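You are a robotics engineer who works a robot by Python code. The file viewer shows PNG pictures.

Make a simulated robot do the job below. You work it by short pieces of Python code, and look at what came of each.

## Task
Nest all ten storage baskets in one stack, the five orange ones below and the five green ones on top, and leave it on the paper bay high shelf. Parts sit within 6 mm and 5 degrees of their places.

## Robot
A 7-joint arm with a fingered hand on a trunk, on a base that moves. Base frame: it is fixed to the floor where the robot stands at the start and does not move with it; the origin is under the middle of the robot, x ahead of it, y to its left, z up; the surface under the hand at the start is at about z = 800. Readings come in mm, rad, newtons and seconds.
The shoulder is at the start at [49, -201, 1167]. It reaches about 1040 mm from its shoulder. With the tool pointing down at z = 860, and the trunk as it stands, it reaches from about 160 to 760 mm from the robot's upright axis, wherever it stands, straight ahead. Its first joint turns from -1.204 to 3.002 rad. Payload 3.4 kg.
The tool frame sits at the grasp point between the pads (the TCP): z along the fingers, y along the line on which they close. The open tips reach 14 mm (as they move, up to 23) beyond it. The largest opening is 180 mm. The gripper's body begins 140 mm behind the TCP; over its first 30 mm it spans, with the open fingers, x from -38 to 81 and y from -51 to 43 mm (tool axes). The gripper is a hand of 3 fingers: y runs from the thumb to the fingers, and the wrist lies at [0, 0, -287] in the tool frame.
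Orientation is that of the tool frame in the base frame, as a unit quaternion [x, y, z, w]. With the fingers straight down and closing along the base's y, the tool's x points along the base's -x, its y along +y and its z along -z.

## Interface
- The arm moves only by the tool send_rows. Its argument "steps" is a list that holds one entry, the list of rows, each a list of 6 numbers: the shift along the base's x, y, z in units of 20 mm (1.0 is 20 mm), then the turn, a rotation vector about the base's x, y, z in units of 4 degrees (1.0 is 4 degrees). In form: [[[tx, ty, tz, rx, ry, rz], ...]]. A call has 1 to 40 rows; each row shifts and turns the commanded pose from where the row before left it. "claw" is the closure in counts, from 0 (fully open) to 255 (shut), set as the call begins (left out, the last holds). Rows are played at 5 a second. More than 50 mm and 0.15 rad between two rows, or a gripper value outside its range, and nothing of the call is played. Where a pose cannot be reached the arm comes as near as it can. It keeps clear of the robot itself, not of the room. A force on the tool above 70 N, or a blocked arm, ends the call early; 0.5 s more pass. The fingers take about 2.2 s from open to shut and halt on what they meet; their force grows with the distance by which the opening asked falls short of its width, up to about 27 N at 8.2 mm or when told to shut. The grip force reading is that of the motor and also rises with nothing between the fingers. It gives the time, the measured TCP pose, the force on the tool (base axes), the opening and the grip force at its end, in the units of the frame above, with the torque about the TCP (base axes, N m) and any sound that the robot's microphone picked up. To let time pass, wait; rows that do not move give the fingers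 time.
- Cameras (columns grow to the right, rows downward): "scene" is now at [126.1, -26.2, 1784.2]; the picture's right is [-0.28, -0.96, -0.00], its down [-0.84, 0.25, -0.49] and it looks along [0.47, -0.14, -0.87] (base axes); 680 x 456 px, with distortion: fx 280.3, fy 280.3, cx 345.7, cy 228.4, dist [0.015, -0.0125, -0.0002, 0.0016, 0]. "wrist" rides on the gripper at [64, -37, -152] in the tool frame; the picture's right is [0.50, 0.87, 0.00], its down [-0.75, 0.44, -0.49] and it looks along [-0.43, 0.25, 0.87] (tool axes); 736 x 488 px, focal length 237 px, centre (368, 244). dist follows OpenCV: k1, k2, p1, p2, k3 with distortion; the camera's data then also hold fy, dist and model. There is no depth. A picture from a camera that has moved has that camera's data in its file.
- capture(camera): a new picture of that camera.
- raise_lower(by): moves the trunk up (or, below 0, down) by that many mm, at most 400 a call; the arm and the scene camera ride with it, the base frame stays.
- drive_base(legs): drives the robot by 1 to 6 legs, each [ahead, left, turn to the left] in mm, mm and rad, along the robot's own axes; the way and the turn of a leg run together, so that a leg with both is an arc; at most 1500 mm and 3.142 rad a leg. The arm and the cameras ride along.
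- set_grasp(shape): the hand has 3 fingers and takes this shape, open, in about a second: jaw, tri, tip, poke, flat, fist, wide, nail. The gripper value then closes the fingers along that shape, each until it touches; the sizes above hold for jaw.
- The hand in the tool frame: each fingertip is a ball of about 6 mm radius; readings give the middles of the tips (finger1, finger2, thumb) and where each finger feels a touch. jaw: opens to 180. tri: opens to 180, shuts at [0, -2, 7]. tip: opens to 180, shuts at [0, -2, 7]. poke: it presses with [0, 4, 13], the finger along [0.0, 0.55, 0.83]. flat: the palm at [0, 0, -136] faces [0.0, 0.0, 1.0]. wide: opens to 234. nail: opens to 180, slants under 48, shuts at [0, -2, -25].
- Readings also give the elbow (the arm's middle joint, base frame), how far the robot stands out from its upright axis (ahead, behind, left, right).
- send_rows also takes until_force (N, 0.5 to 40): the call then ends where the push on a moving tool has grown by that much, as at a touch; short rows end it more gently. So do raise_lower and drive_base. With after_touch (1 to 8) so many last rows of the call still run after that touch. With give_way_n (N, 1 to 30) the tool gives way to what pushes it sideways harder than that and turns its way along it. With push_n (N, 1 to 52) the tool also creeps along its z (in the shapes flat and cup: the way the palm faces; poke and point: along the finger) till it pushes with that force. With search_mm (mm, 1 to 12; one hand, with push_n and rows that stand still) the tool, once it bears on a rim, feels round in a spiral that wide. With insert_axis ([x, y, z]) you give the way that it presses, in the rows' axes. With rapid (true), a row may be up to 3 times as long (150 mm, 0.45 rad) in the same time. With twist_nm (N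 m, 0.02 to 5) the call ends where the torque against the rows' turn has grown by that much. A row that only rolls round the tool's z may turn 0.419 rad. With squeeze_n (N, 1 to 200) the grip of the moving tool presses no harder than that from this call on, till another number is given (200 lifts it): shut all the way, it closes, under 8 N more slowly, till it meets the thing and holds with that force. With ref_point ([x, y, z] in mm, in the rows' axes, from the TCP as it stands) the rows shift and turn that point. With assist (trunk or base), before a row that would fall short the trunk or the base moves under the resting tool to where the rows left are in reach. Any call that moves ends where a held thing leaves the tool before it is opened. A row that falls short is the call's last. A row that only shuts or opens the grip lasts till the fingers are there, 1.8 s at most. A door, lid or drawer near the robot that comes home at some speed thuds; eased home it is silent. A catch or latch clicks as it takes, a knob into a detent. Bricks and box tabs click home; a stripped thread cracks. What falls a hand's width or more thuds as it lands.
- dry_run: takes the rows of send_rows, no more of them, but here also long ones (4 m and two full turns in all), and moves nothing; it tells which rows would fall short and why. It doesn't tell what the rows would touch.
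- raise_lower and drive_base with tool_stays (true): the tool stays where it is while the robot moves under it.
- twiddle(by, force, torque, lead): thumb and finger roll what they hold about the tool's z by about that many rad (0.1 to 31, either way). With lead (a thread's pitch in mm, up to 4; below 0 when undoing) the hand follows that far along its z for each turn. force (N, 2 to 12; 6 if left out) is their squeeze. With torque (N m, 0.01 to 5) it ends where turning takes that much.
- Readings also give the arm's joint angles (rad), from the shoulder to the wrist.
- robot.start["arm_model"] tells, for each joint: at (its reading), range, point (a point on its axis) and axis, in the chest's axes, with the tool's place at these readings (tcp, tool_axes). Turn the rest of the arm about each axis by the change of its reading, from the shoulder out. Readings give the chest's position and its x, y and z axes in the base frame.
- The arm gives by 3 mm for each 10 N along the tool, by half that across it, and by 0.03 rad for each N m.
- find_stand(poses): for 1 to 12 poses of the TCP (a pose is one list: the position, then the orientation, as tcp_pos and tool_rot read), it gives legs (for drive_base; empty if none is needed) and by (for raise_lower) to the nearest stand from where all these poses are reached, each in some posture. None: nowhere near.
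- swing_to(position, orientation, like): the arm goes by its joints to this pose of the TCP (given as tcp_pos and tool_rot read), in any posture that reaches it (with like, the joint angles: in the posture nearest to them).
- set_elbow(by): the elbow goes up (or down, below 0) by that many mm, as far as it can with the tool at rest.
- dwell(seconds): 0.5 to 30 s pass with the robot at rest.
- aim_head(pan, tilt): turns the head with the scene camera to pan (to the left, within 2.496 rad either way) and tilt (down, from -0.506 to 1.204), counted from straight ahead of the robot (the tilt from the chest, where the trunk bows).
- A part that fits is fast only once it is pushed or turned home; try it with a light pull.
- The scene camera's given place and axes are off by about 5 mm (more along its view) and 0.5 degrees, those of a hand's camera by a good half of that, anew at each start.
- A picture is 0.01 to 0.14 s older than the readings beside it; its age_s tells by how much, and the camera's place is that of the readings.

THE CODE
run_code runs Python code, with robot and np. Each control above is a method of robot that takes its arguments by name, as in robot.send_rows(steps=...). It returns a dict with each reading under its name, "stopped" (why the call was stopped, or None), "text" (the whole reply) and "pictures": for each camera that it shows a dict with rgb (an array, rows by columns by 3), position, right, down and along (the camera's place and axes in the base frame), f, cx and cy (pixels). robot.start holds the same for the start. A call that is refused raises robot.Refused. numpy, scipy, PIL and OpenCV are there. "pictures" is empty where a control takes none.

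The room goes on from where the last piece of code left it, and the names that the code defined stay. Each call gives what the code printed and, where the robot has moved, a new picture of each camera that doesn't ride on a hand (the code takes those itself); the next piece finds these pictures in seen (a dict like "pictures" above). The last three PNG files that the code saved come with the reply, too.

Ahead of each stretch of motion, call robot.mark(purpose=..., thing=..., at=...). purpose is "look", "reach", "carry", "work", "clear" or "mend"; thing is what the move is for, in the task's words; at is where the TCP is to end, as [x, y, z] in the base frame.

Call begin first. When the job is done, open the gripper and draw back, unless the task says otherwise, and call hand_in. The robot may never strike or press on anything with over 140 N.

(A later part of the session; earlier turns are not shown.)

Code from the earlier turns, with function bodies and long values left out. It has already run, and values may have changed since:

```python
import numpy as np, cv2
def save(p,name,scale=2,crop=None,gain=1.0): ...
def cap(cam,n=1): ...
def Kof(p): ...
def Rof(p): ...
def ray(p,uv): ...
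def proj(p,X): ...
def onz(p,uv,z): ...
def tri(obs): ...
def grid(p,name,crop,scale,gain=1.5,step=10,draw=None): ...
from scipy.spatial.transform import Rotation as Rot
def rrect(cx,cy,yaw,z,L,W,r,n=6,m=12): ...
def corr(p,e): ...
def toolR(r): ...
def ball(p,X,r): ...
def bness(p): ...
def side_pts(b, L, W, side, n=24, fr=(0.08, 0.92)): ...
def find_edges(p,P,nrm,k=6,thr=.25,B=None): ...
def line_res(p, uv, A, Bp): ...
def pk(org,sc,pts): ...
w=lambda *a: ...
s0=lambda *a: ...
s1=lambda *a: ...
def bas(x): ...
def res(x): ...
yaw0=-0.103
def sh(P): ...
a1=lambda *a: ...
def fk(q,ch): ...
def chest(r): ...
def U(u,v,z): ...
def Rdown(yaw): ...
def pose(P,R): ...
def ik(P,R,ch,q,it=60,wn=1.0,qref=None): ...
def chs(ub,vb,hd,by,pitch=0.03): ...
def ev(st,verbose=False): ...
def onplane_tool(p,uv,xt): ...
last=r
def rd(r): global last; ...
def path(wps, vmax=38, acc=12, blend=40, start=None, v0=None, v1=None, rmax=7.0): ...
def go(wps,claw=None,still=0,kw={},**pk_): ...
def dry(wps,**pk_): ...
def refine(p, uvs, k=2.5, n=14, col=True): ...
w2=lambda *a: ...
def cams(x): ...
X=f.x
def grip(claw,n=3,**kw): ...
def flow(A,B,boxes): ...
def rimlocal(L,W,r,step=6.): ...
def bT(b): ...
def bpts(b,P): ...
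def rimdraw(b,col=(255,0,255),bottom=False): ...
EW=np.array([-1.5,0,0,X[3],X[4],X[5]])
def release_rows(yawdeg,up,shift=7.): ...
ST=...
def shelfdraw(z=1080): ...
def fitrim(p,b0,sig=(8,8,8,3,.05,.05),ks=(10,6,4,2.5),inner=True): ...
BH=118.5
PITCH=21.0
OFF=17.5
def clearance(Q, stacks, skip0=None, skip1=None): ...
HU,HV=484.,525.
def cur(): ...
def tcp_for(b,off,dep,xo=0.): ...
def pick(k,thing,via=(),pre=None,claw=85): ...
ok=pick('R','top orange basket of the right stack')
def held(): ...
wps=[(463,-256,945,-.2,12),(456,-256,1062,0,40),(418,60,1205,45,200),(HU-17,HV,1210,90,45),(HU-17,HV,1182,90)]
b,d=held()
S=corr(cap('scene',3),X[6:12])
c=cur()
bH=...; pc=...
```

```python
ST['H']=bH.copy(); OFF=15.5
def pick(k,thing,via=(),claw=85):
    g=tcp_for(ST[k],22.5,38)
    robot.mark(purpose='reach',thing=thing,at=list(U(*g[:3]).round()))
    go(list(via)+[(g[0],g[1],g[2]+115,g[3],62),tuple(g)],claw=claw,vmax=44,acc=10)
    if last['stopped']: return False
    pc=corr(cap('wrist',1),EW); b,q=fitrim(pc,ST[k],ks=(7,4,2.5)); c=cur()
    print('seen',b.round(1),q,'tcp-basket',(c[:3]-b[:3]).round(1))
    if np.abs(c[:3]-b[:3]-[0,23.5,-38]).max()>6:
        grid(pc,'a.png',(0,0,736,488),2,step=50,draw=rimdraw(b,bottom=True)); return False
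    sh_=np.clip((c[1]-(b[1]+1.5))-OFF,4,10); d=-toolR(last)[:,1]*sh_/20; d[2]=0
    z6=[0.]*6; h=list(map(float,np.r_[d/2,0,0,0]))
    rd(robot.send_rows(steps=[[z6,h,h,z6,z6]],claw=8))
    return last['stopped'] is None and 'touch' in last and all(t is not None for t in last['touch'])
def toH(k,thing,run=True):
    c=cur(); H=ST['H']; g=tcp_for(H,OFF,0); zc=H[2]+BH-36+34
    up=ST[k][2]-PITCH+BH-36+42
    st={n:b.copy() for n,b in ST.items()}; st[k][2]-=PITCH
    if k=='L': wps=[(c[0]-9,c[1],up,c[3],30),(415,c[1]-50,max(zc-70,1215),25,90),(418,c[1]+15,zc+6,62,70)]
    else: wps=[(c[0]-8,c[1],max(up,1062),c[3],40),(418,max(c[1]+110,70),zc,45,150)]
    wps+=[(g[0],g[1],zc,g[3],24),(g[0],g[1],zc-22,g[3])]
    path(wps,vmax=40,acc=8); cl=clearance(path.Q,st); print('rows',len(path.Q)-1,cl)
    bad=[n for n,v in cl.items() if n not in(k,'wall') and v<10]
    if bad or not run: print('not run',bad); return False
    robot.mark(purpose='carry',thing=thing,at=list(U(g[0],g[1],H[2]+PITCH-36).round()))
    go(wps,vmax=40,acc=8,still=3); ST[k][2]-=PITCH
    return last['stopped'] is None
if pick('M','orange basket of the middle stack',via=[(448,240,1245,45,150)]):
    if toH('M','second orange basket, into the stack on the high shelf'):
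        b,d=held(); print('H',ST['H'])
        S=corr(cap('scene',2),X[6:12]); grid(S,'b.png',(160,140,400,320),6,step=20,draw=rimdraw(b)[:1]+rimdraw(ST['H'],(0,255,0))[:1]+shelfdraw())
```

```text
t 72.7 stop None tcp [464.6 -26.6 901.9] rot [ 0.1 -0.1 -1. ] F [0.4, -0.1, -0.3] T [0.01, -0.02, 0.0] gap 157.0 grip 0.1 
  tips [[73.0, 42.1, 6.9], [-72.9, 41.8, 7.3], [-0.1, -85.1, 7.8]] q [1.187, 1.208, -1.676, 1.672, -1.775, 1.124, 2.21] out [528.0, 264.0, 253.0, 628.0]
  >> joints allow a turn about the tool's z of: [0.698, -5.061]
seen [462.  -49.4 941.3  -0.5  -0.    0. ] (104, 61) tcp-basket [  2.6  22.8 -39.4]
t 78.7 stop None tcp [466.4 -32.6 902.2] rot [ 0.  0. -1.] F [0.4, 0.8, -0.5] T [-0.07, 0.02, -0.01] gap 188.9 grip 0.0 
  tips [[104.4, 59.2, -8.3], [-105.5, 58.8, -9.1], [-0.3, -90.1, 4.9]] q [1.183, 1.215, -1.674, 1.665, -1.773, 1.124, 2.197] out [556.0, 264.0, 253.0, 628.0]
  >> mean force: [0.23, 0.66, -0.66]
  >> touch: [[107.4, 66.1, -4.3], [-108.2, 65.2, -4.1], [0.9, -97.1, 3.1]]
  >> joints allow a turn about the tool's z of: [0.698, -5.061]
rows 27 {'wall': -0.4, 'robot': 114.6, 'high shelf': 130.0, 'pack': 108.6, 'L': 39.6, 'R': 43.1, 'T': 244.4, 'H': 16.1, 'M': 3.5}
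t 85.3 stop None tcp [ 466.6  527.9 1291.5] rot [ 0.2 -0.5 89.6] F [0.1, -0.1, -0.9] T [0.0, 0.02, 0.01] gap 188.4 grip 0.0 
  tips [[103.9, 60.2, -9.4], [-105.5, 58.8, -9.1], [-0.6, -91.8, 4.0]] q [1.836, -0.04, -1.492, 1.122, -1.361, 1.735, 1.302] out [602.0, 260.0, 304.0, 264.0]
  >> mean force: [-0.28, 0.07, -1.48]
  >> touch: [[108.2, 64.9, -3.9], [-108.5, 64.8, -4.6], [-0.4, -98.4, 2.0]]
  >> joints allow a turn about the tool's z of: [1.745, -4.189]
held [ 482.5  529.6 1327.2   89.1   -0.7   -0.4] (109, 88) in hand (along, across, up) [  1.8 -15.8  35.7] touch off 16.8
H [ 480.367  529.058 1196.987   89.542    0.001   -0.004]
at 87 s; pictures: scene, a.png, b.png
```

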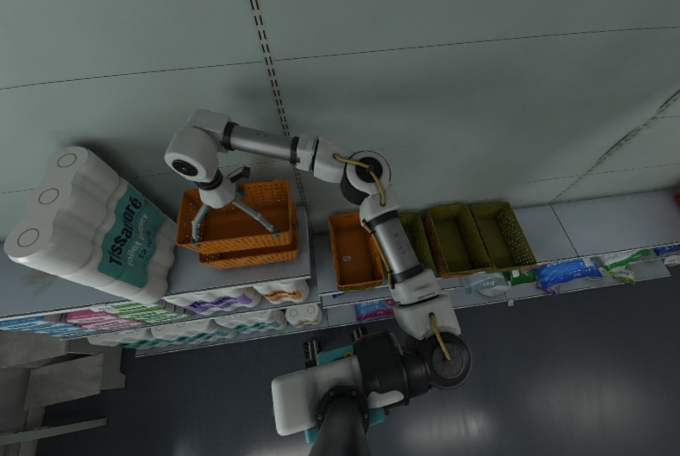

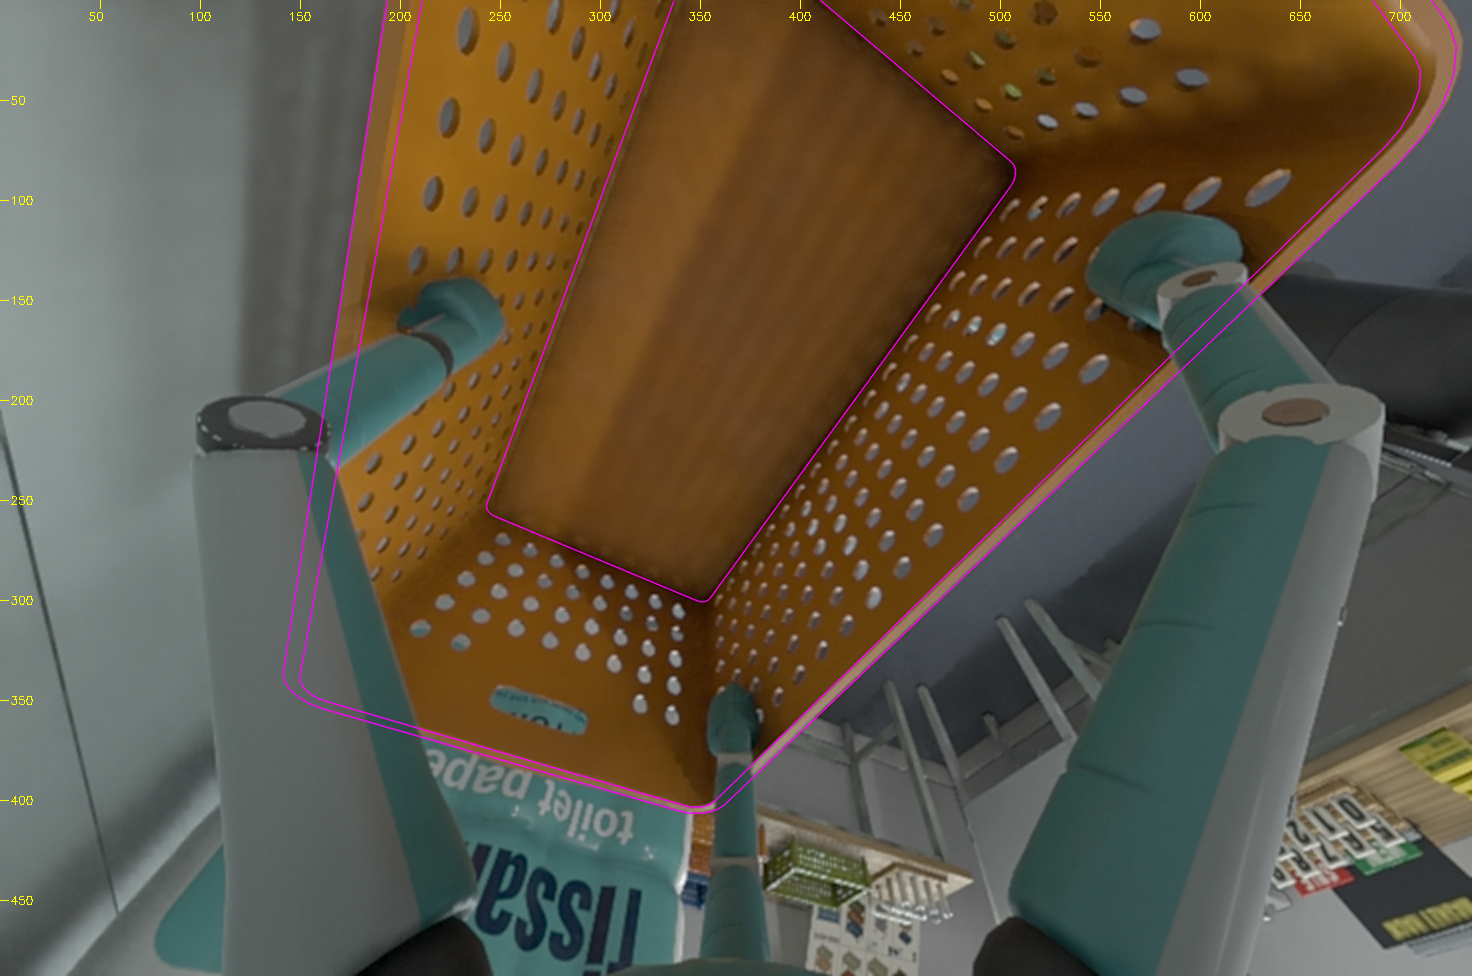

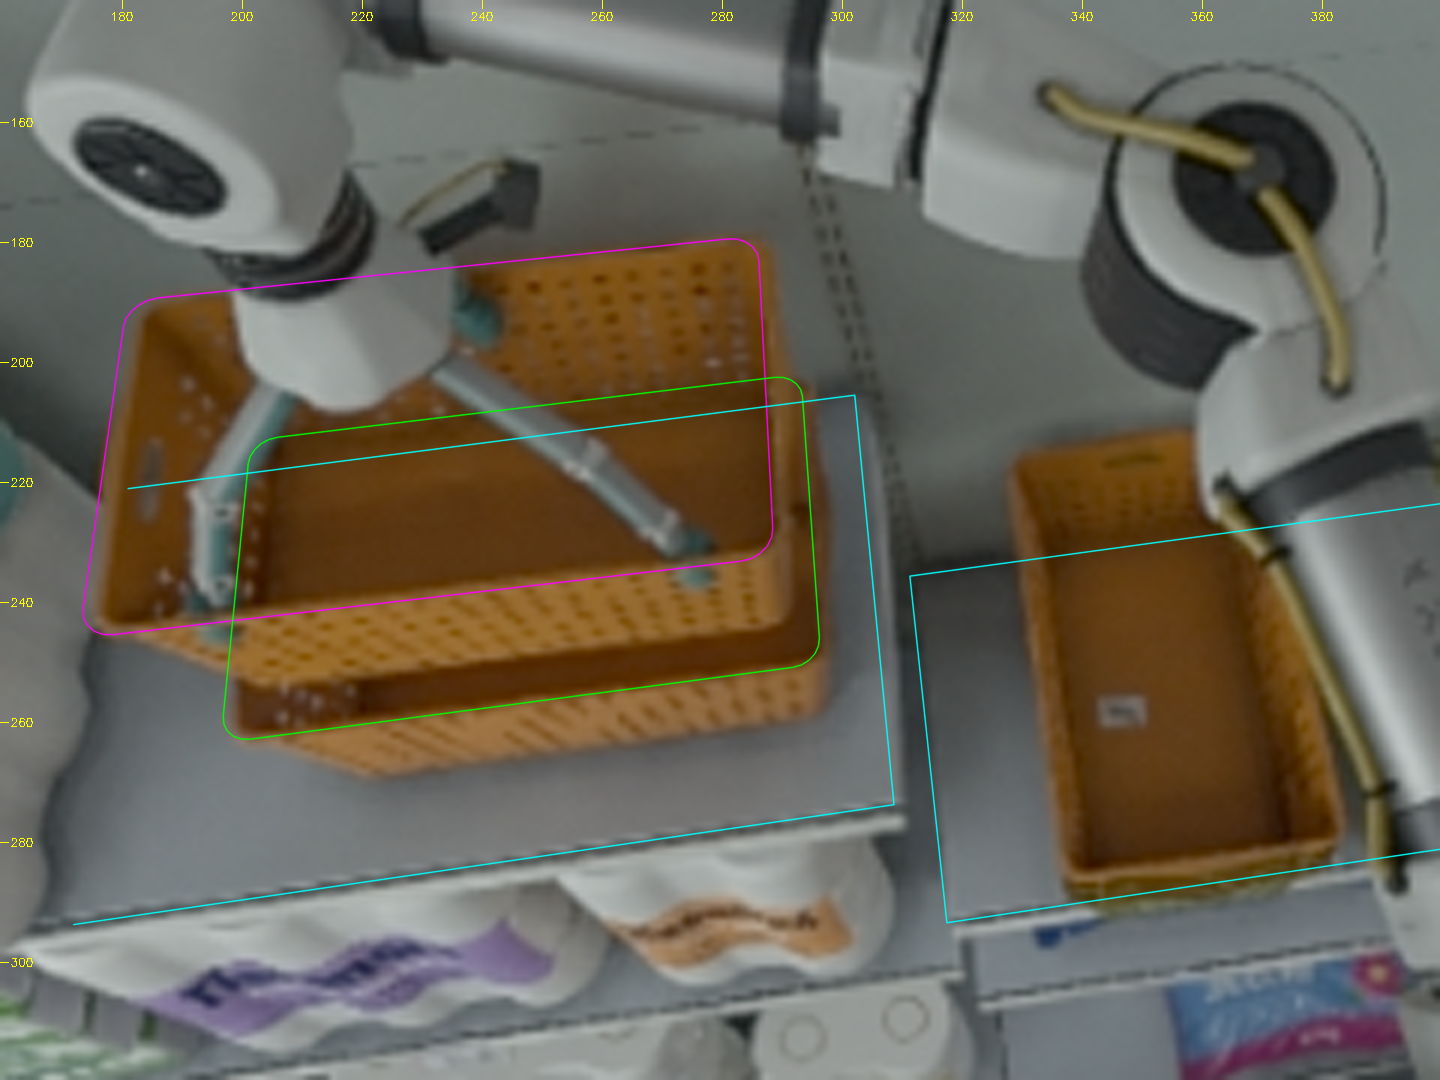

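```python
def nest(k,b,d,thing):
    H=ST[k]; c=cur(); t=last['touch']; off=-((t[0][1]+t[1][1])/2+t[2][1])/2
    off=(off-d[1])/2-.5; yaw=c[3]+np.clip(H[3]-b[3],-1.5,1.5)*.7
    g=tcp_for([H[0],H[1],H[2]+PITCH,yaw],off,d[2],-d[0]); print('seat at',g.round(1))
    go([(g[0],g[1],c[2]-14,g[3],6),(g[0],g[1],g[2]+12,g[3])],vmax=22,acc=7,v1=5)
    if last['stopped'] or last['force'][2]>1.5: return False
    go([(g[0],g[1],g[2]-6,g[3])],vmax=3.5,acc=6,kw=dict(until_force=2.2))
    c=cur(); print('down at',c.round(1),'against',g[2].round(1))
    if abs(c[2]-g[2])>5: return False
    e=tcp_for([c[0],c[1],c[2],c[3]],8,-72)
    robot.mark(purpose='clear',thing=thing,at=list(U(*e[:3]).round()))
    rd(robot.send_rows(steps=[release_rows(c[3],[8,18,26,20],shift=7.5)],claw=85))
    pc=corr(cap('wrist',2),EW); bn,q=fitrim(pc,(H[0],H[1],H[2]+PITCH,H[3],0,0),sig=(8,8,8,3,.3,.3),ks=(7,4,2.5)); print('top now',bn.round(1),q,'rise',round(bn[2]-H[2],1))
    grid(pc,'a.png',(0,0,736,488),2,step=50,draw=rimdraw(bn,bottom=True))
    ok=np.abs(bn[:3]-H[:3]-[0,0,PITCH]).max()<6
    ST[k]=np.r_[bn[:2],(bn[2]+H[2]+PITCH)/2,bn[3],0,0]
    return ok
print(nest('H',b,d,'second orange basket in the stack'))
S=corr(cap('scene',2),X[6:12]); grid(S,'b.png',(160,140,400,320),6,step=20,draw=shelfdraw())
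```

```text
seat at [ 464.6  527.3 1182.3   89.9]
t 91.5 stop None tcp [ 463.4  525.7 1193.1] rot [ 0.1  0.1 90.1] F [-0.5, 0.8, -2.0] T [0.0, 0.02, 0.03] gap 187.8 grip 0.0 
  tips [[102.3, 61.5, -8.3], [-102.5, 59.2, -7.8], [0.1, -91.3, 4.6]] q [1.709, -0.019, -1.571, 1.215, -1.443, 1.616, 1.337] out [599.0, 260.0, 301.0, 263.0]
  >> touch: [[106.1, 67.7, -3.6], [-106.3, 64.9, -2.7], [0.9, -98.0, -1.0]]
  >> joints allow a turn about the tool's z of: [1.745, -4.189]
t 93.1 stop stopped in row 5: the force on the tool changed by as much as was asked; the commanded pose now lies on the row's line, as far along as the tool got tcp [ 463.   529.  1184.7] rot [ 0.6 -0.4 90.1] F [0.0, -0.6, 0.1] T [0.16, 0.09, -0.04] gap 187.7 grip 0.1 
  tips [[102.3, 61.5, -8.3], [-102.5, 59.2, -7.8], [0.1, -91.3, 4.6]] q [1.695, -0.019, -1.576, 1.216, -1.45, 1.599, 1.339] out [599.0, 259.0, 303.0, 263.0]
  >> touch: [[106.1, 66.0, -4.8], [-106.1, 65.4, -2.7], [1.4, -98.0, -1.0]]
  >> joints allow a turn about the tool's z of: [1.571, -4.189]
  >> stopped in row 5: the force on the tool changed by as much as was asked; the commanded pose now lies on the row's line, as far along as the tool got
down at [ 463.   529.  1184.7   90.1] against 1182.3
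t 95.3 stop None tcp [ 455.6  527.6 1258.1] rot [ 0.   0.1 89.9] F [0.3, 0.8, 0.2] T [0.02, 0.03, 0.03] gap 156.8 grip 0.2 
  tips [[73.2, 42.5, 8.2], [-72.8, 42.4, 6.9], [0.1, -85.3, 6.9]] q [1.796, -0.033, -1.517, 1.182, -1.384, 1.698, 1.337] out [592.0, 260.0, 277.0, 264.0]
  >> joints allow a turn about the tool's z of: [1.745, -4.189]
top now [ 479.7  530.  1218.6   89.8    0.     0.1] (168, 146) rise 21.7
True
at 95 s; pictures: scene, a.png, b.png
```

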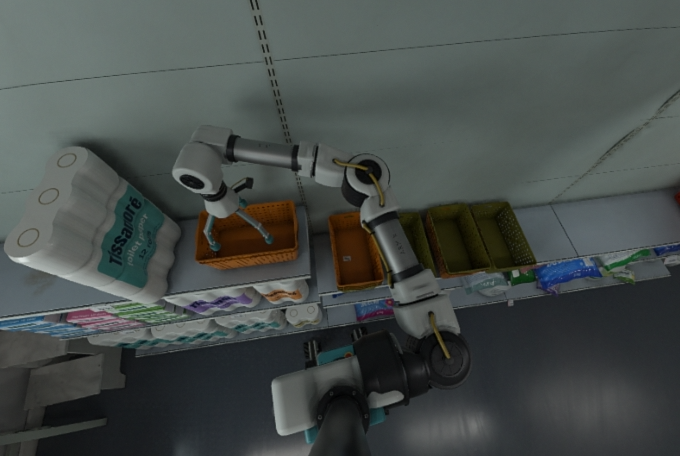

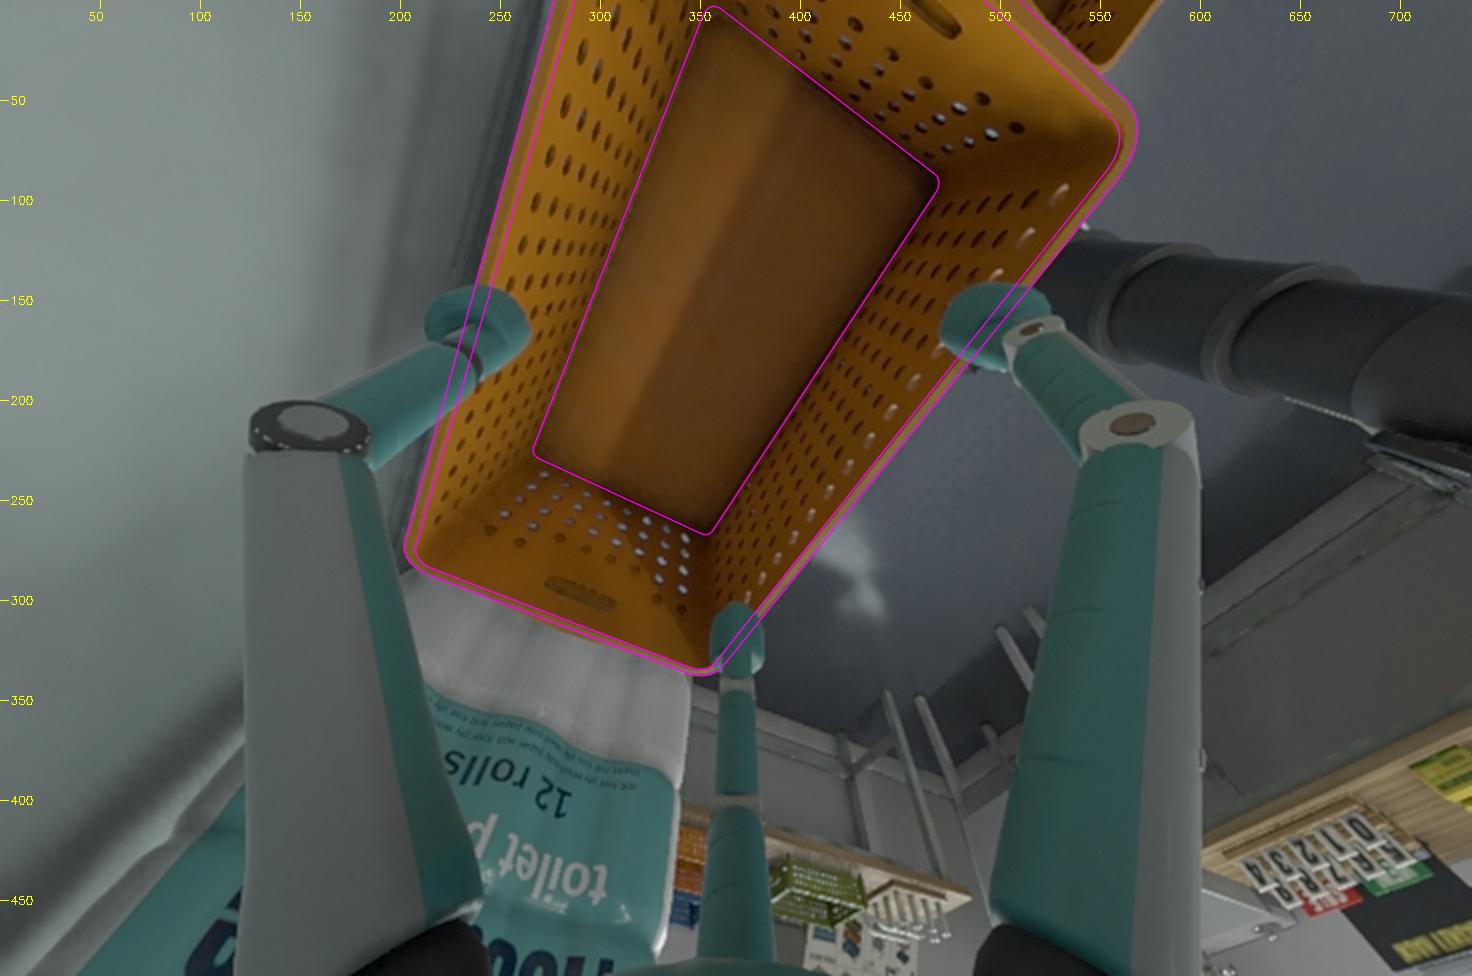

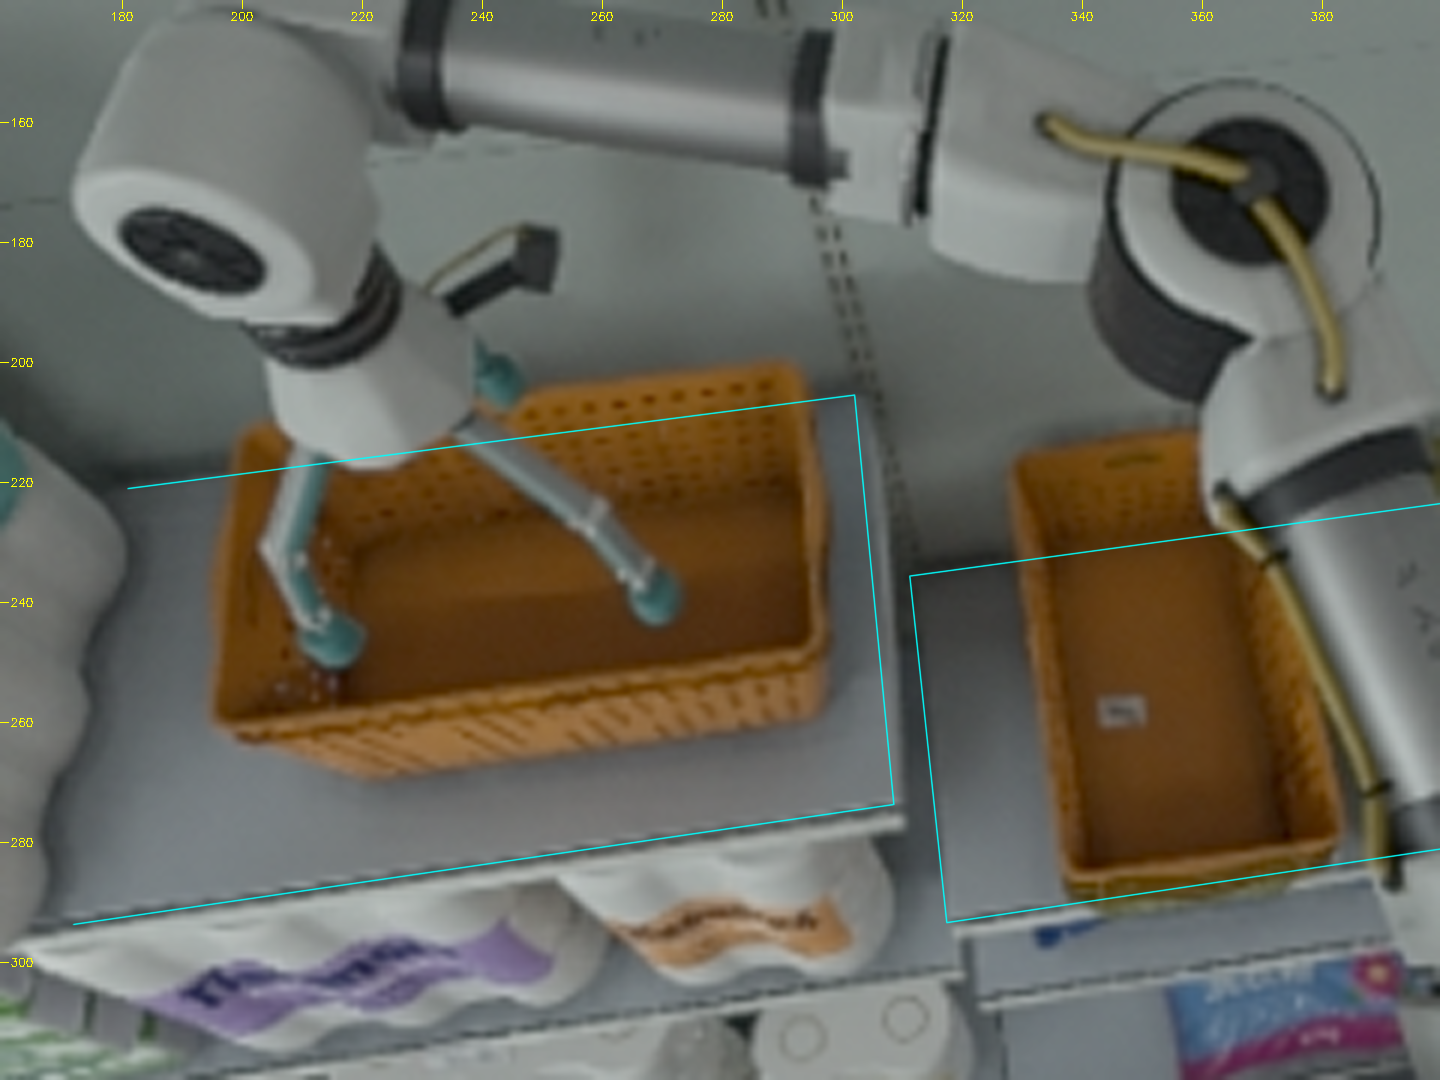

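```python
def wpsH(k,c):
    H=ST['H']; g=tcp_for(H,OFF,0); zc=H[2]+BH-36+34; up=ST[k][2]-PITCH+BH-36+42
    if k=='L': wps=[(c[0]-9,c[1],up,c[3],30),(420,c[1],zc,32,75),(430,385,zc,74,60)]
    else: wps=[(c[0]-8,c[1],max(up,1062),c[3],40),(418,max(c[1]+110,70) if zc<1400 else 130,zc,45,150)]
    return wps+[(g[0],g[1],zc,g[3],24),(g[0],g[1],zc-22,g[3])],g
def toH(k,thing,run=True,start=None):
    c=cur() if start is None else start; wps,g=wpsH(k,c)
    st={n:b.copy() for n,b in ST.items()}; st[k][2]-=PITCH
    path(wps,vmax=40,acc=8,start=start); cl=clearance(path.Q,st); n=len(path.Q)-1; print('rows',n,cl)
    bad=[m for m,v in cl.items() if m not in(k,'wall') and v<10]
    if bad or n>38: print('not run',bad); return False
    if not run: return True
    t=robot.dry_run(steps=[path(wps,vmax=40,acc=8)])['text']
    if not t.startswith('every row'): print(t); return False
    robot.mark(purpose='carry',thing=thing,at=list(U(g[0],g[1],ST['H'][2]+PITCH-36).round()))
    go(wps,vmax=40,acc=8,still=min(3,40-n)); ST[k][2]-=PITCH
    return last['stopped'] is None and 'touch' in last
def cycle(k,via,name,src):
    if not pick(k,name+' of '+src,via=via): return 'pick'
    if not toH(k,name+', into the stack on the high shelf'): return 'carry'
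    b,d=held()
    if np.abs(b[:2]-ST['H'][:2]).max()>7 or abs(d[2]-36)>5 or np.abs(b[4:]).max()>2.5 or not -2.3<last['mean force'][2]<-.6: return 'check',b,d
    return nest('H',b,d,name+' in the stack')
g=tcp_for(ST['L'],22.5,38); via=[(452,215,1266,12,110)]
print(toH('L','',False,tcp_for(ST['L'],OFF,38)))
t=robot.dry_run(steps=[path(via+[(g[0],g[1],g[2]+115,g[3],62),tuple(g)],vmax=44,acc=10)])['text']; print(t)
if t.startswith('every row'): print(cycle('L',via,'third orange basket','the left stack'))
S=corr(cap('scene',2),X[6:12]); grid(S,'b.png',(160,130,540,320),4,step=20)
```

```text
rows 24 {'wall': -0.8, 'robot': 108.4, 'high shelf': 82.3, 'pack': 107.7, 'M': 51.2, 'R': 268.2, 'T': 469.7, 'H': 16.1, 'L': 1.2}
True
every row is in reach
fingertips at the last pose, as now bent (base frame): [[417.0, 198.0, 934.0], [562.0, 181.0, 935.0], [475.0, 63.0, 935.0]]
t 100.3 stop None tcp [466.8 197.7 943.7] rot [ 0.1  0.5 -0.4] F [1.3, 0.1, -0.1] T [0.0, -0.04, -0.01] gap 155.8 grip 0.0 
  tips [[72.8, 42.3, 7.1], [-72.8, 42.4, 6.9], [0.1, -85.3, 6.9]] q [1.386, 0.764, -1.791, 1.742, -1.768, 1.26, 2.705] out [572.0, 262.0, 253.0, 528.0]
  >> joints allow a turn about the tool's z of: [0.349, -5.585]
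seen [469.7 175.2 982.5  -0.5  -0.    0. ] (115, 73) tcp-basket [ -2.9  22.5 -38.8]
t 106.4 stop None tcp [465.7 191.9 942.9] rot [-0.2  0.5 -0.5] F [2.0, 2.1, 0.3] T [-0.1, 0.01, 0.01] gap 190.9 grip 0.1 
  tips [[105.9, 58.6, -9.0], [-105.6, 57.8, -9.3], [0.0, -92.1, 4.3]] q [1.41, 0.773, -1.817, 1.749, -1.756, 1.25, 2.704] out [580.0, 262.0, 253.0, 531.0]
  >> mean force: [0.1, 1.66, 0.24]
  >> touch: [[108.8, 64.2, -4.0], [-109.2, 63.9, -3.2], [0.2, -97.3, 5.8]]
  >> joints allow a turn about the tool's z of: [0.349, -5.585]
rows 24 {'wall': 0.1, 'robot': 108.4, 'high shelf': 78.9, 'pack': 107.7, 'M': 54.4, 'R': 271.7, 'T': 472.8, 'H': 16.1, 'L': 1.5}
t 112.3 stop None tcp [ 465.8  529.7 1313.8] rot [ 0.1 -0.  89.6] F [-0.2, -0.3, -0.7] T [-0.01, 0.01, -0.03] gap 190.2 grip 0.1 
  tips [[105.0, 58.1, -8.3], [-105.6, 58.5, -8.7], [0.0, -92.1, 4.3]] q [1.895, -0.056, -1.527, 1.079, -1.295, 1.742, 1.278] out [603.0, 260.0, 306.0, 264.0]
  >> mean force: [0.22, 0.09, -1.83]
  >> touch: [[107.7, 64.5, -3.8], [-107.6, 64.6, -4.0], [0.2, -97.3, 5.2]]
  >> joints allow a turn about the tool's z of: [1.745, -4.189]
held [ 483.1  533.3 1349.3   89.3   -0.6   -0.9] (103, 83) in hand (along, across, up) [  3.7 -17.3  35.5] touch off 16.4
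seat at [ 463.3  526.3 1203.9   89.9]
t 116.3 stop None tcp [ 461.7  524.8 1214.5] rot [ 0.3 -0.  89.9] F [-0.9, 0.2, -0.2] T [-0.03, 0.02, -0.02] gap 190.5 grip 0.1 
  tips [[104.8, 57.8, -8.2], [-105.6, 58.5, -8.7], [0.0, -92.1, 4.3]] q [1.766, -0.017, -1.599, 1.206, -1.377, 1.611, 1.33] out [598.0, 260.0, 302.0, 262.0]
  >> touch: [[107.9, 64.6, -4.6], [-108.4, 64.5, -3.5], [0.2, -97.6, 3.5]]
  >> joints allow a turn about the tool's z of: [1.745, -4.189]
t 118.0 stop stopped in row 5: the force on the tool changed by as much as was asked; the commanded pose now lies on the row's line, as far along as the tool got tcp [ 463.7  527.  1203.7] rot [-0.1  0.6 89.9] F [0.7, 0.6, -1.2] T [-0.11, 0.05, 0.07] gap 190.4 grip 0.0 
  tips [[104.7, 57.9, -9.0], [-105.1, 58.7, -9.2], [0.0, -92.1, 4.3]] q [1.751, -0.028, -1.613, 1.196, -1.386, 1.602, 1.326] out [600.0, 260.0, 304.0, 263.0]
  >> touch: [[107.9, 63.7, -4.2], [-108.1, 63.5, -4.0], [-0.5, -98.4, 4.2]]
  >> joints allow a turn about the tool's z of: [1.745, -4.189]
  >> stopped in row 5: the force on the tool changed by as much as was asked; the commanded pose now lies on the row's line, as far along as the tool got
down at [ 463.7  527.  1203.7   89.9] against 1203.9
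t 120.1 stop None tcp [ 456.2  527.8 1274.3] rot [-0.3 -0.1 89.9] F [0.2, -0.1, -1.0] T [-0.02, 0.0, 0.02] gap 157.1 grip 0.1 
  tips [[72.8, 42.2, 8.1], [-72.8, 42.2, 7.4], [0.1, -83.6, 6.8]] q [1.847, -0.035, -1.55, 1.169, -1.326, 1.686, 1.326] out [591.0, 260.0, 277.0, 264.0]
  >> joints allow a turn about the tool's z of: [1.745, -4.189]
top now [ 479.   528.1 1239.5   89.9    0.     0. ] (166, 143) rise 21.1
True
at 120 s; pictures: scene, a.png, b.png
```

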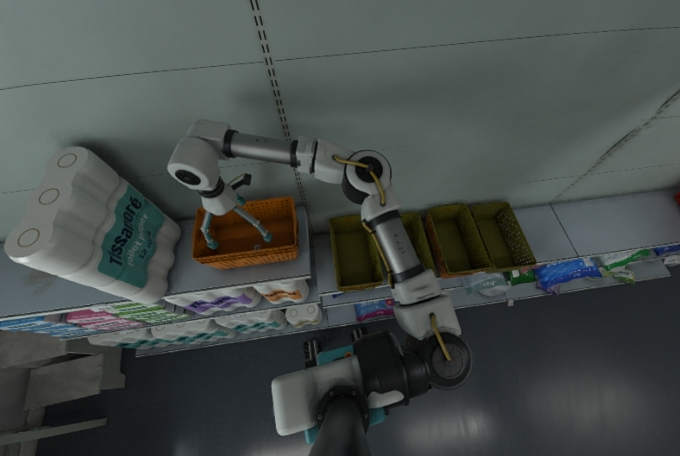

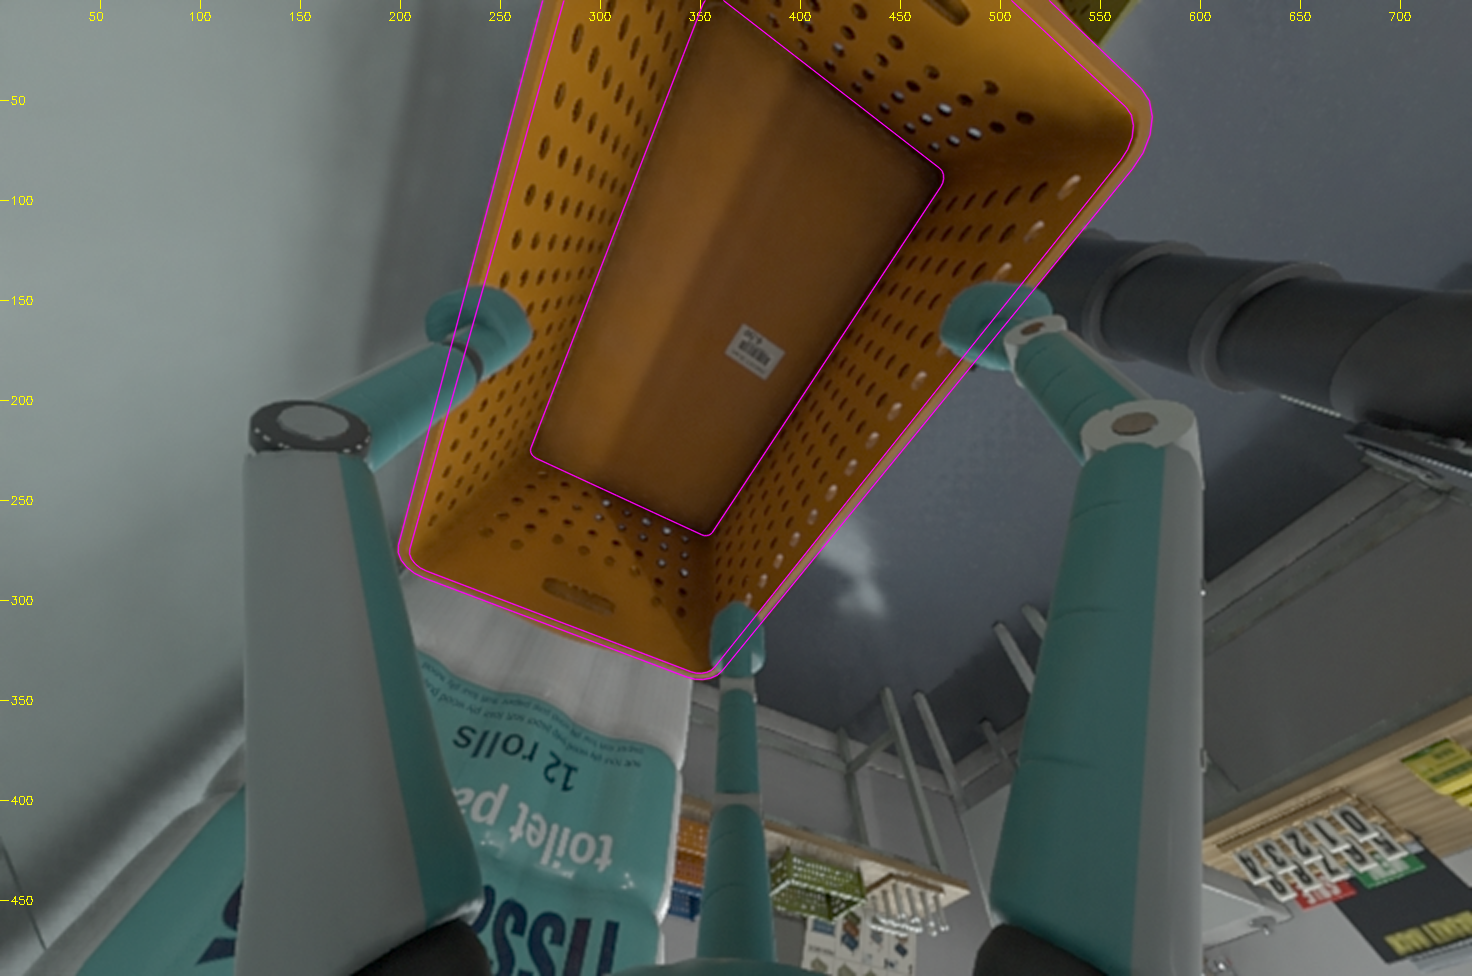

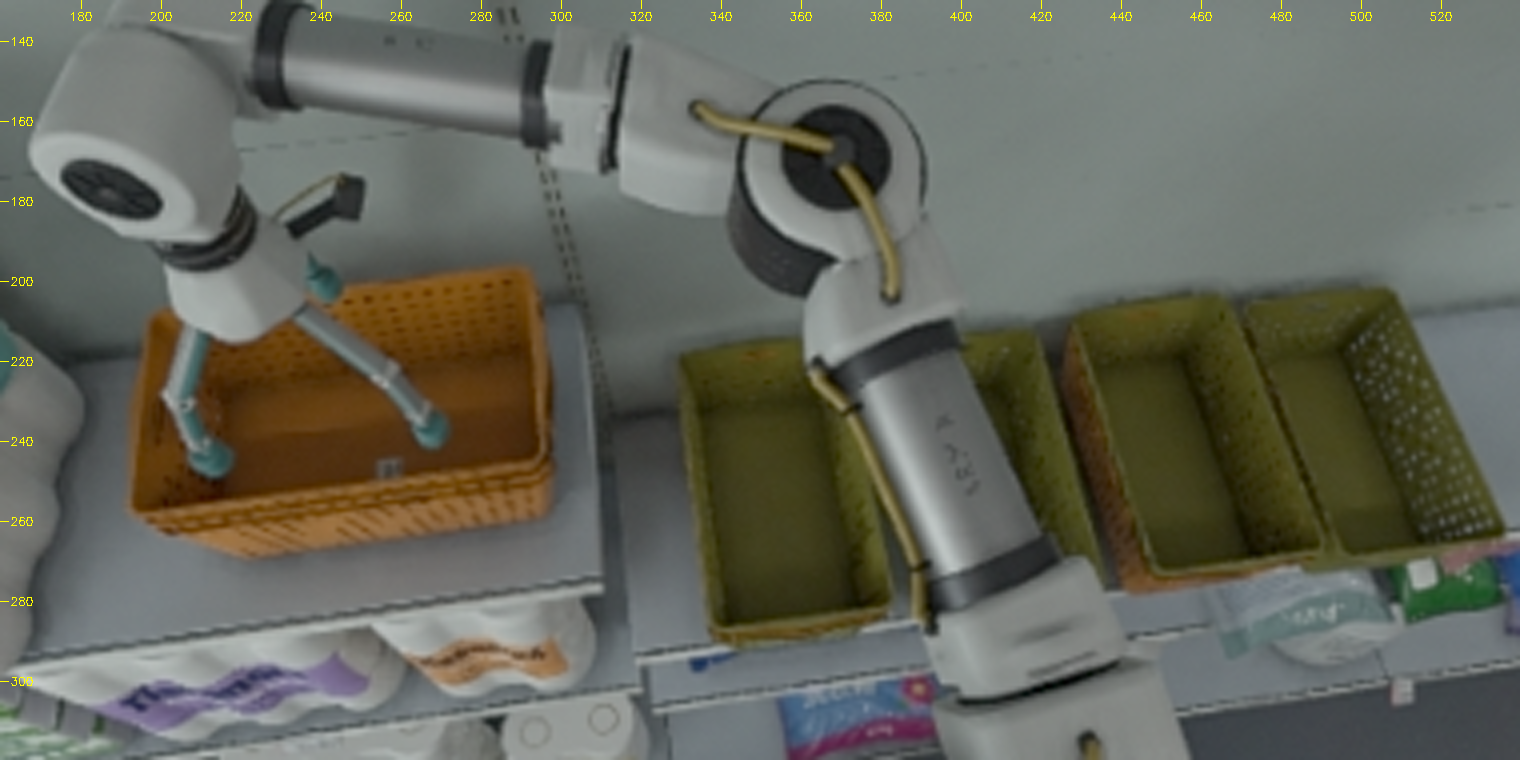

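```python
ST['L'][:2]=[467.5,174]
ok=pick('L','upper green basket of the left stack',via=[(452,215,cur()[2]+6,12,110)]); print(ok)
pc=corr(cap('wrist',2),EW); bM,q=fitrim(pc,ST['M'],sig=(4,4,1,2,.05,.05),ks=(7,4,2.5)); print('M wrist',bM.round(1),q)
grid(pc,'a.png',(0,0,736,488),2,step=50,draw=rimdraw(ST['M'],(0,255,255))[:1]+rimdraw(bM)[:1])
S=corr(cap('scene',4),X[6:12])
for k in 'MRT':
    b_,q=fitrim(S,ST[k],sig=(5,5,.3,2,.05,.05),ks=(3,2),inner=False); print(k,'scene',b_.round(1),q,ST[k].round(1))
grid(S,'b.png',(300,170,550,320),6,step=20,draw=sum([rimdraw(ST[k])[:1] for k in 'LMRT'],[]))
```

```text
t 125.0 stop None tcp [467.5 196.1 925.4] rot [-0.1  0.  -0.3] F [0.2, 0.1, -0.1] T [-0.01, 0.0, 0.0] gap 157.1 grip 0.1 
  tips [[72.8, 42.2, 8.1], [-72.8, 42.2, 7.4], [0.1, -83.6, 6.8]] q [1.419, 0.74, -1.89, 1.717, -1.763, 1.176, 2.714] out [571.0, 262.0, 253.0, 525.0]
  >> joints allow a turn about the tool's z of: [0.349, -5.585]
seen [466.5 172.7 959.4  -0.8  -0.    0. ] (113, 68) tcp-basket [  1.   23.4 -34. ]
t 131.5 stop None tcp [468.4 188.2 925. ] rot [-0.5 -0.2 -0.6] F [-0.1, 0.9, 2.5] T [-0.39, -0.02, -0.1] gap 189.7 grip 0.1 
  tips [[106.0, 59.9, -9.4], [-103.6, 62.7, -8.9], [0.7, -88.7, 4.4]] q [1.419, 0.752, -1.89, 1.719, -1.768, 1.18, 2.712] out [580.0, 262.0, 253.0, 527.0]
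  >> mean force: [0.11, 1.15, 3.07]
  >> touch: [[109.3, 65.8, -5.0], [-107.2, 68.3, -5.0], [-1.5, -95.1, 3.9]]
  >> joints allow a turn about the tool's z of: [0.349, -5.585]
True
M wrist [464.5 -49.4 918.9  -1.5  -0.   -0. ] (47, 25)
M scene [464.1 -55.1 919.   -2.4  -0.    0. ] (138, 126) [465.5 -50.  919.   -0.7   0.    0. ]
R scene [ 464.8 -270.7  940.     0.9   -0.     0. ] (51, 43) [ 464.8 -273.7  940.    -0.2    0.     0. ]
T scene [ 456.2 -475.3  917.5   -0.5    0.     0. ] (98, 80) [ 458.5 -473.   917.5   -0.6    0.     0. ]
at 133 s; pictures: scene, a.png, b.png
```

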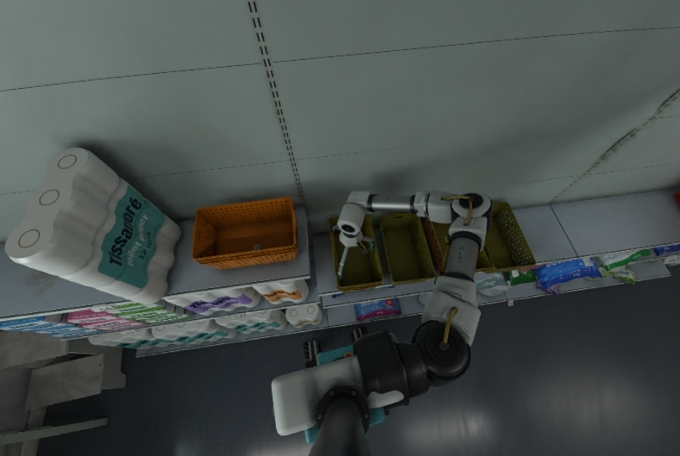

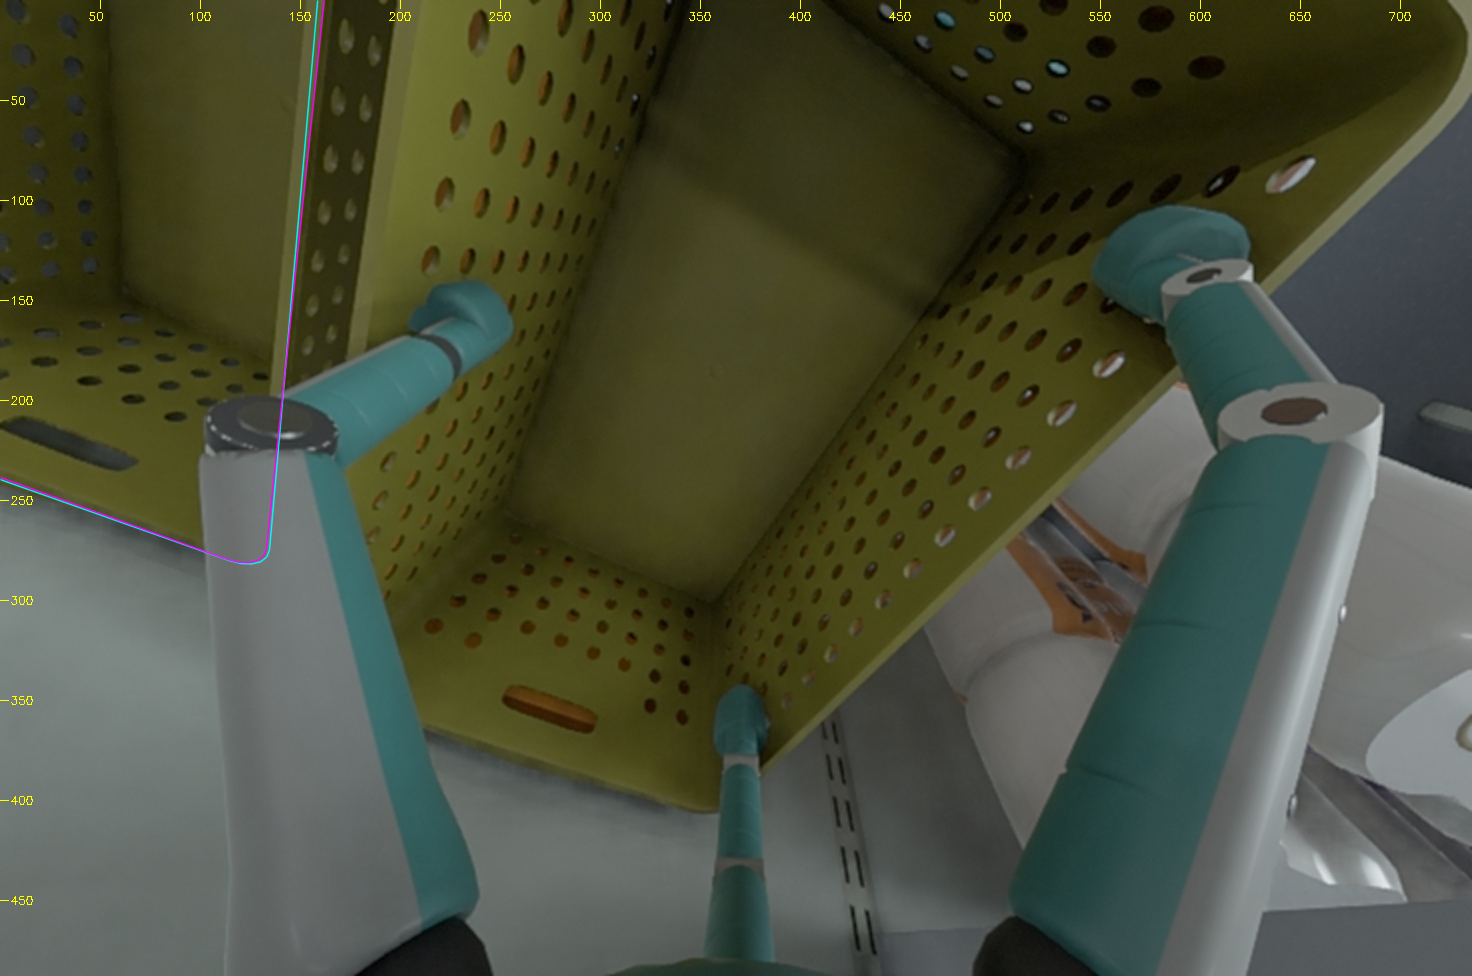

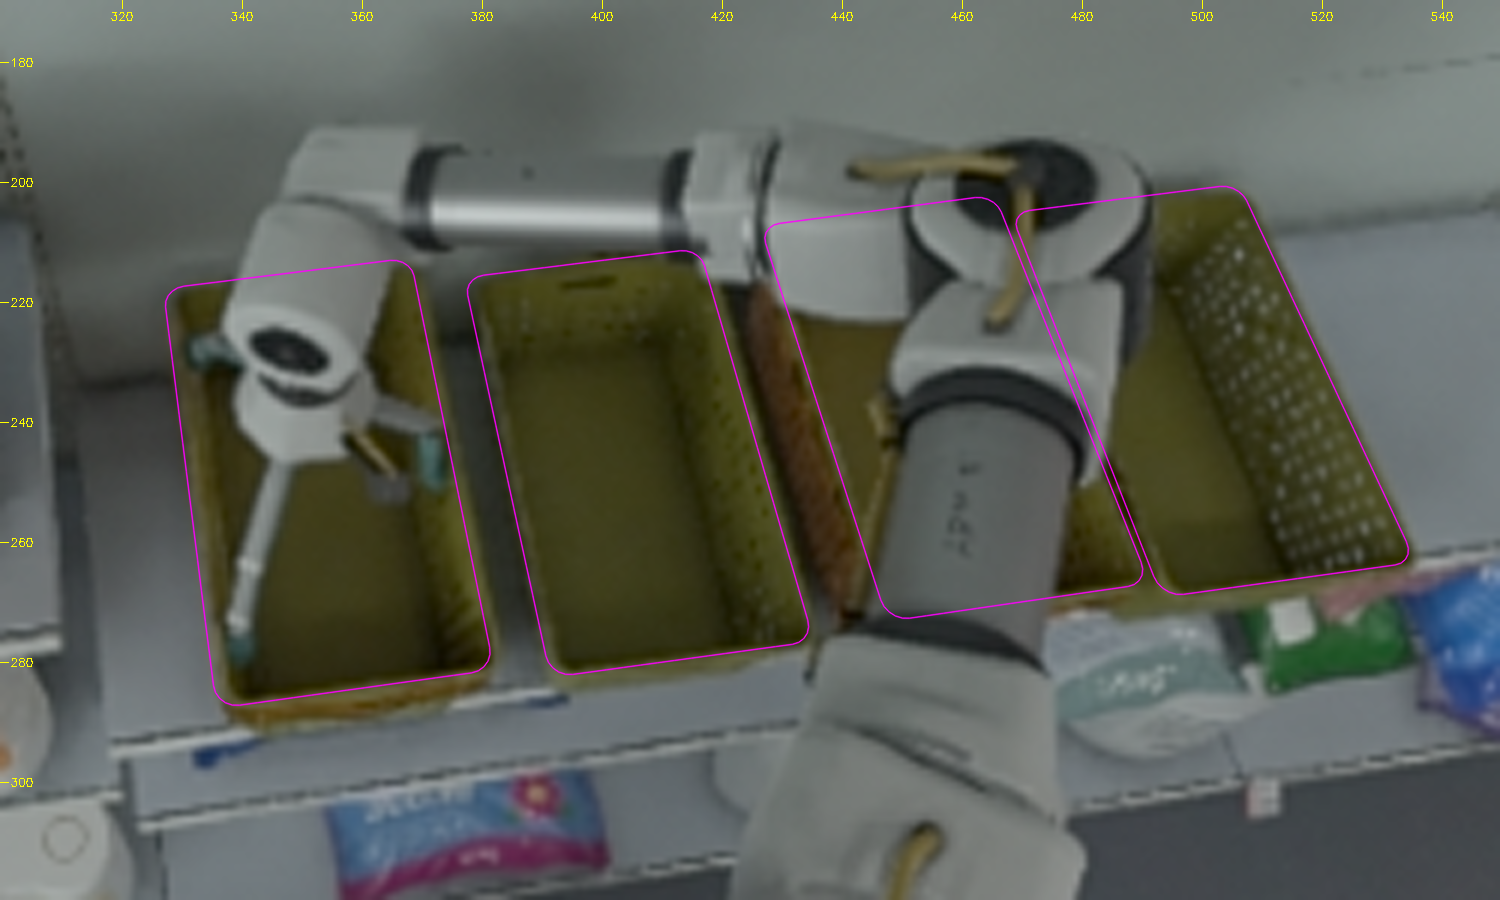

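```python
ST['M'][:4]=[464.5,-50.3,918.5,-1.3]
def toLow(k,dst,thing):
    c=cur(); D=ST[dst]; g=tcp_for(D,OFF,0); up=max(ST[k][2]-PITCH,D[2])+BH-36+34; zh=D[2]+BH-36+12
    wps=[(c[0]-9,c[1],up,c[3],22),(g[0]-8,g[1],up,g[3],22),(g[0]-4,g[1],zh,g[3])]
    st={n:b.copy() for n,b in ST.items()}; st[k][2]-=PITCH
    path(wps,vmax=32,acc=8); cl=clearance(path.Q,st); print(cl)
    if [m for m,v in cl.items() if m not in(k,'wall') and v<10]: return False
    robot.mark(purpose='carry',thing=thing,at=list(U(g[0],g[1],D[2]+PITCH-36).round()))
    go(wps,vmax=32,acc=8,still=3); ST[k][2]-=PITCH
    return last['stopped'] is None and 'touch' in last
if toLow('L','M','green basket, into the green one in the middle of the low shelf'):
    b,d=held(); print(ST['M'])
    S=corr(cap('scene',2),X[6:12]); grid(S,'b.png',(300,150,550,320),6,step=20,draw=rimdraw(ST['M'])[:1])
```

```text
{'wall': -2.6, 'robot': 144.5, 'high shelf': 88.9, 'pack': 535.5, 'M': 14.1, 'R': 55.2, 'T': 255.8, 'H': 102.3, 'L': 2.1}
t 137.1 stop None tcp [ 461.8  -32.3 1008.3] rot [ 0.5  0.2 -0.9] F [-0.3, 0.6, 0.1] T [-0.02, 0.0, 0.0] gap 188.8 grip 0.0 
  tips [[103.9, 61.4, -9.3], [-104.1, 59.5, -9.6], [0.3, -89.6, 4.2]] q [1.578, 1.314, -1.864, 1.817, -1.637, 1.29, 2.201] out [550.0, 264.0, 253.0, 646.0]
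  >> mean force: [0.36, -0.16, -1.25]
  >> touch: [[106.9, 67.3, -4.5], [-106.8, 66.0, -3.6], [-0.4, -96.0, 4.2]]
  >> joints allow a turn about the tool's z of: [0.698, -5.061]
held [ 463.1  -48.8 1044.4   -1.5   -0.7    0.9] (111, 87) in hand (along, across, up) [  1.6 -16.5  36.1] touch off 14.7
[464.5 -50.3 918.5  -1.3   0.    0. ]
at 139 s; pictures: scene, a.png, b.png
```

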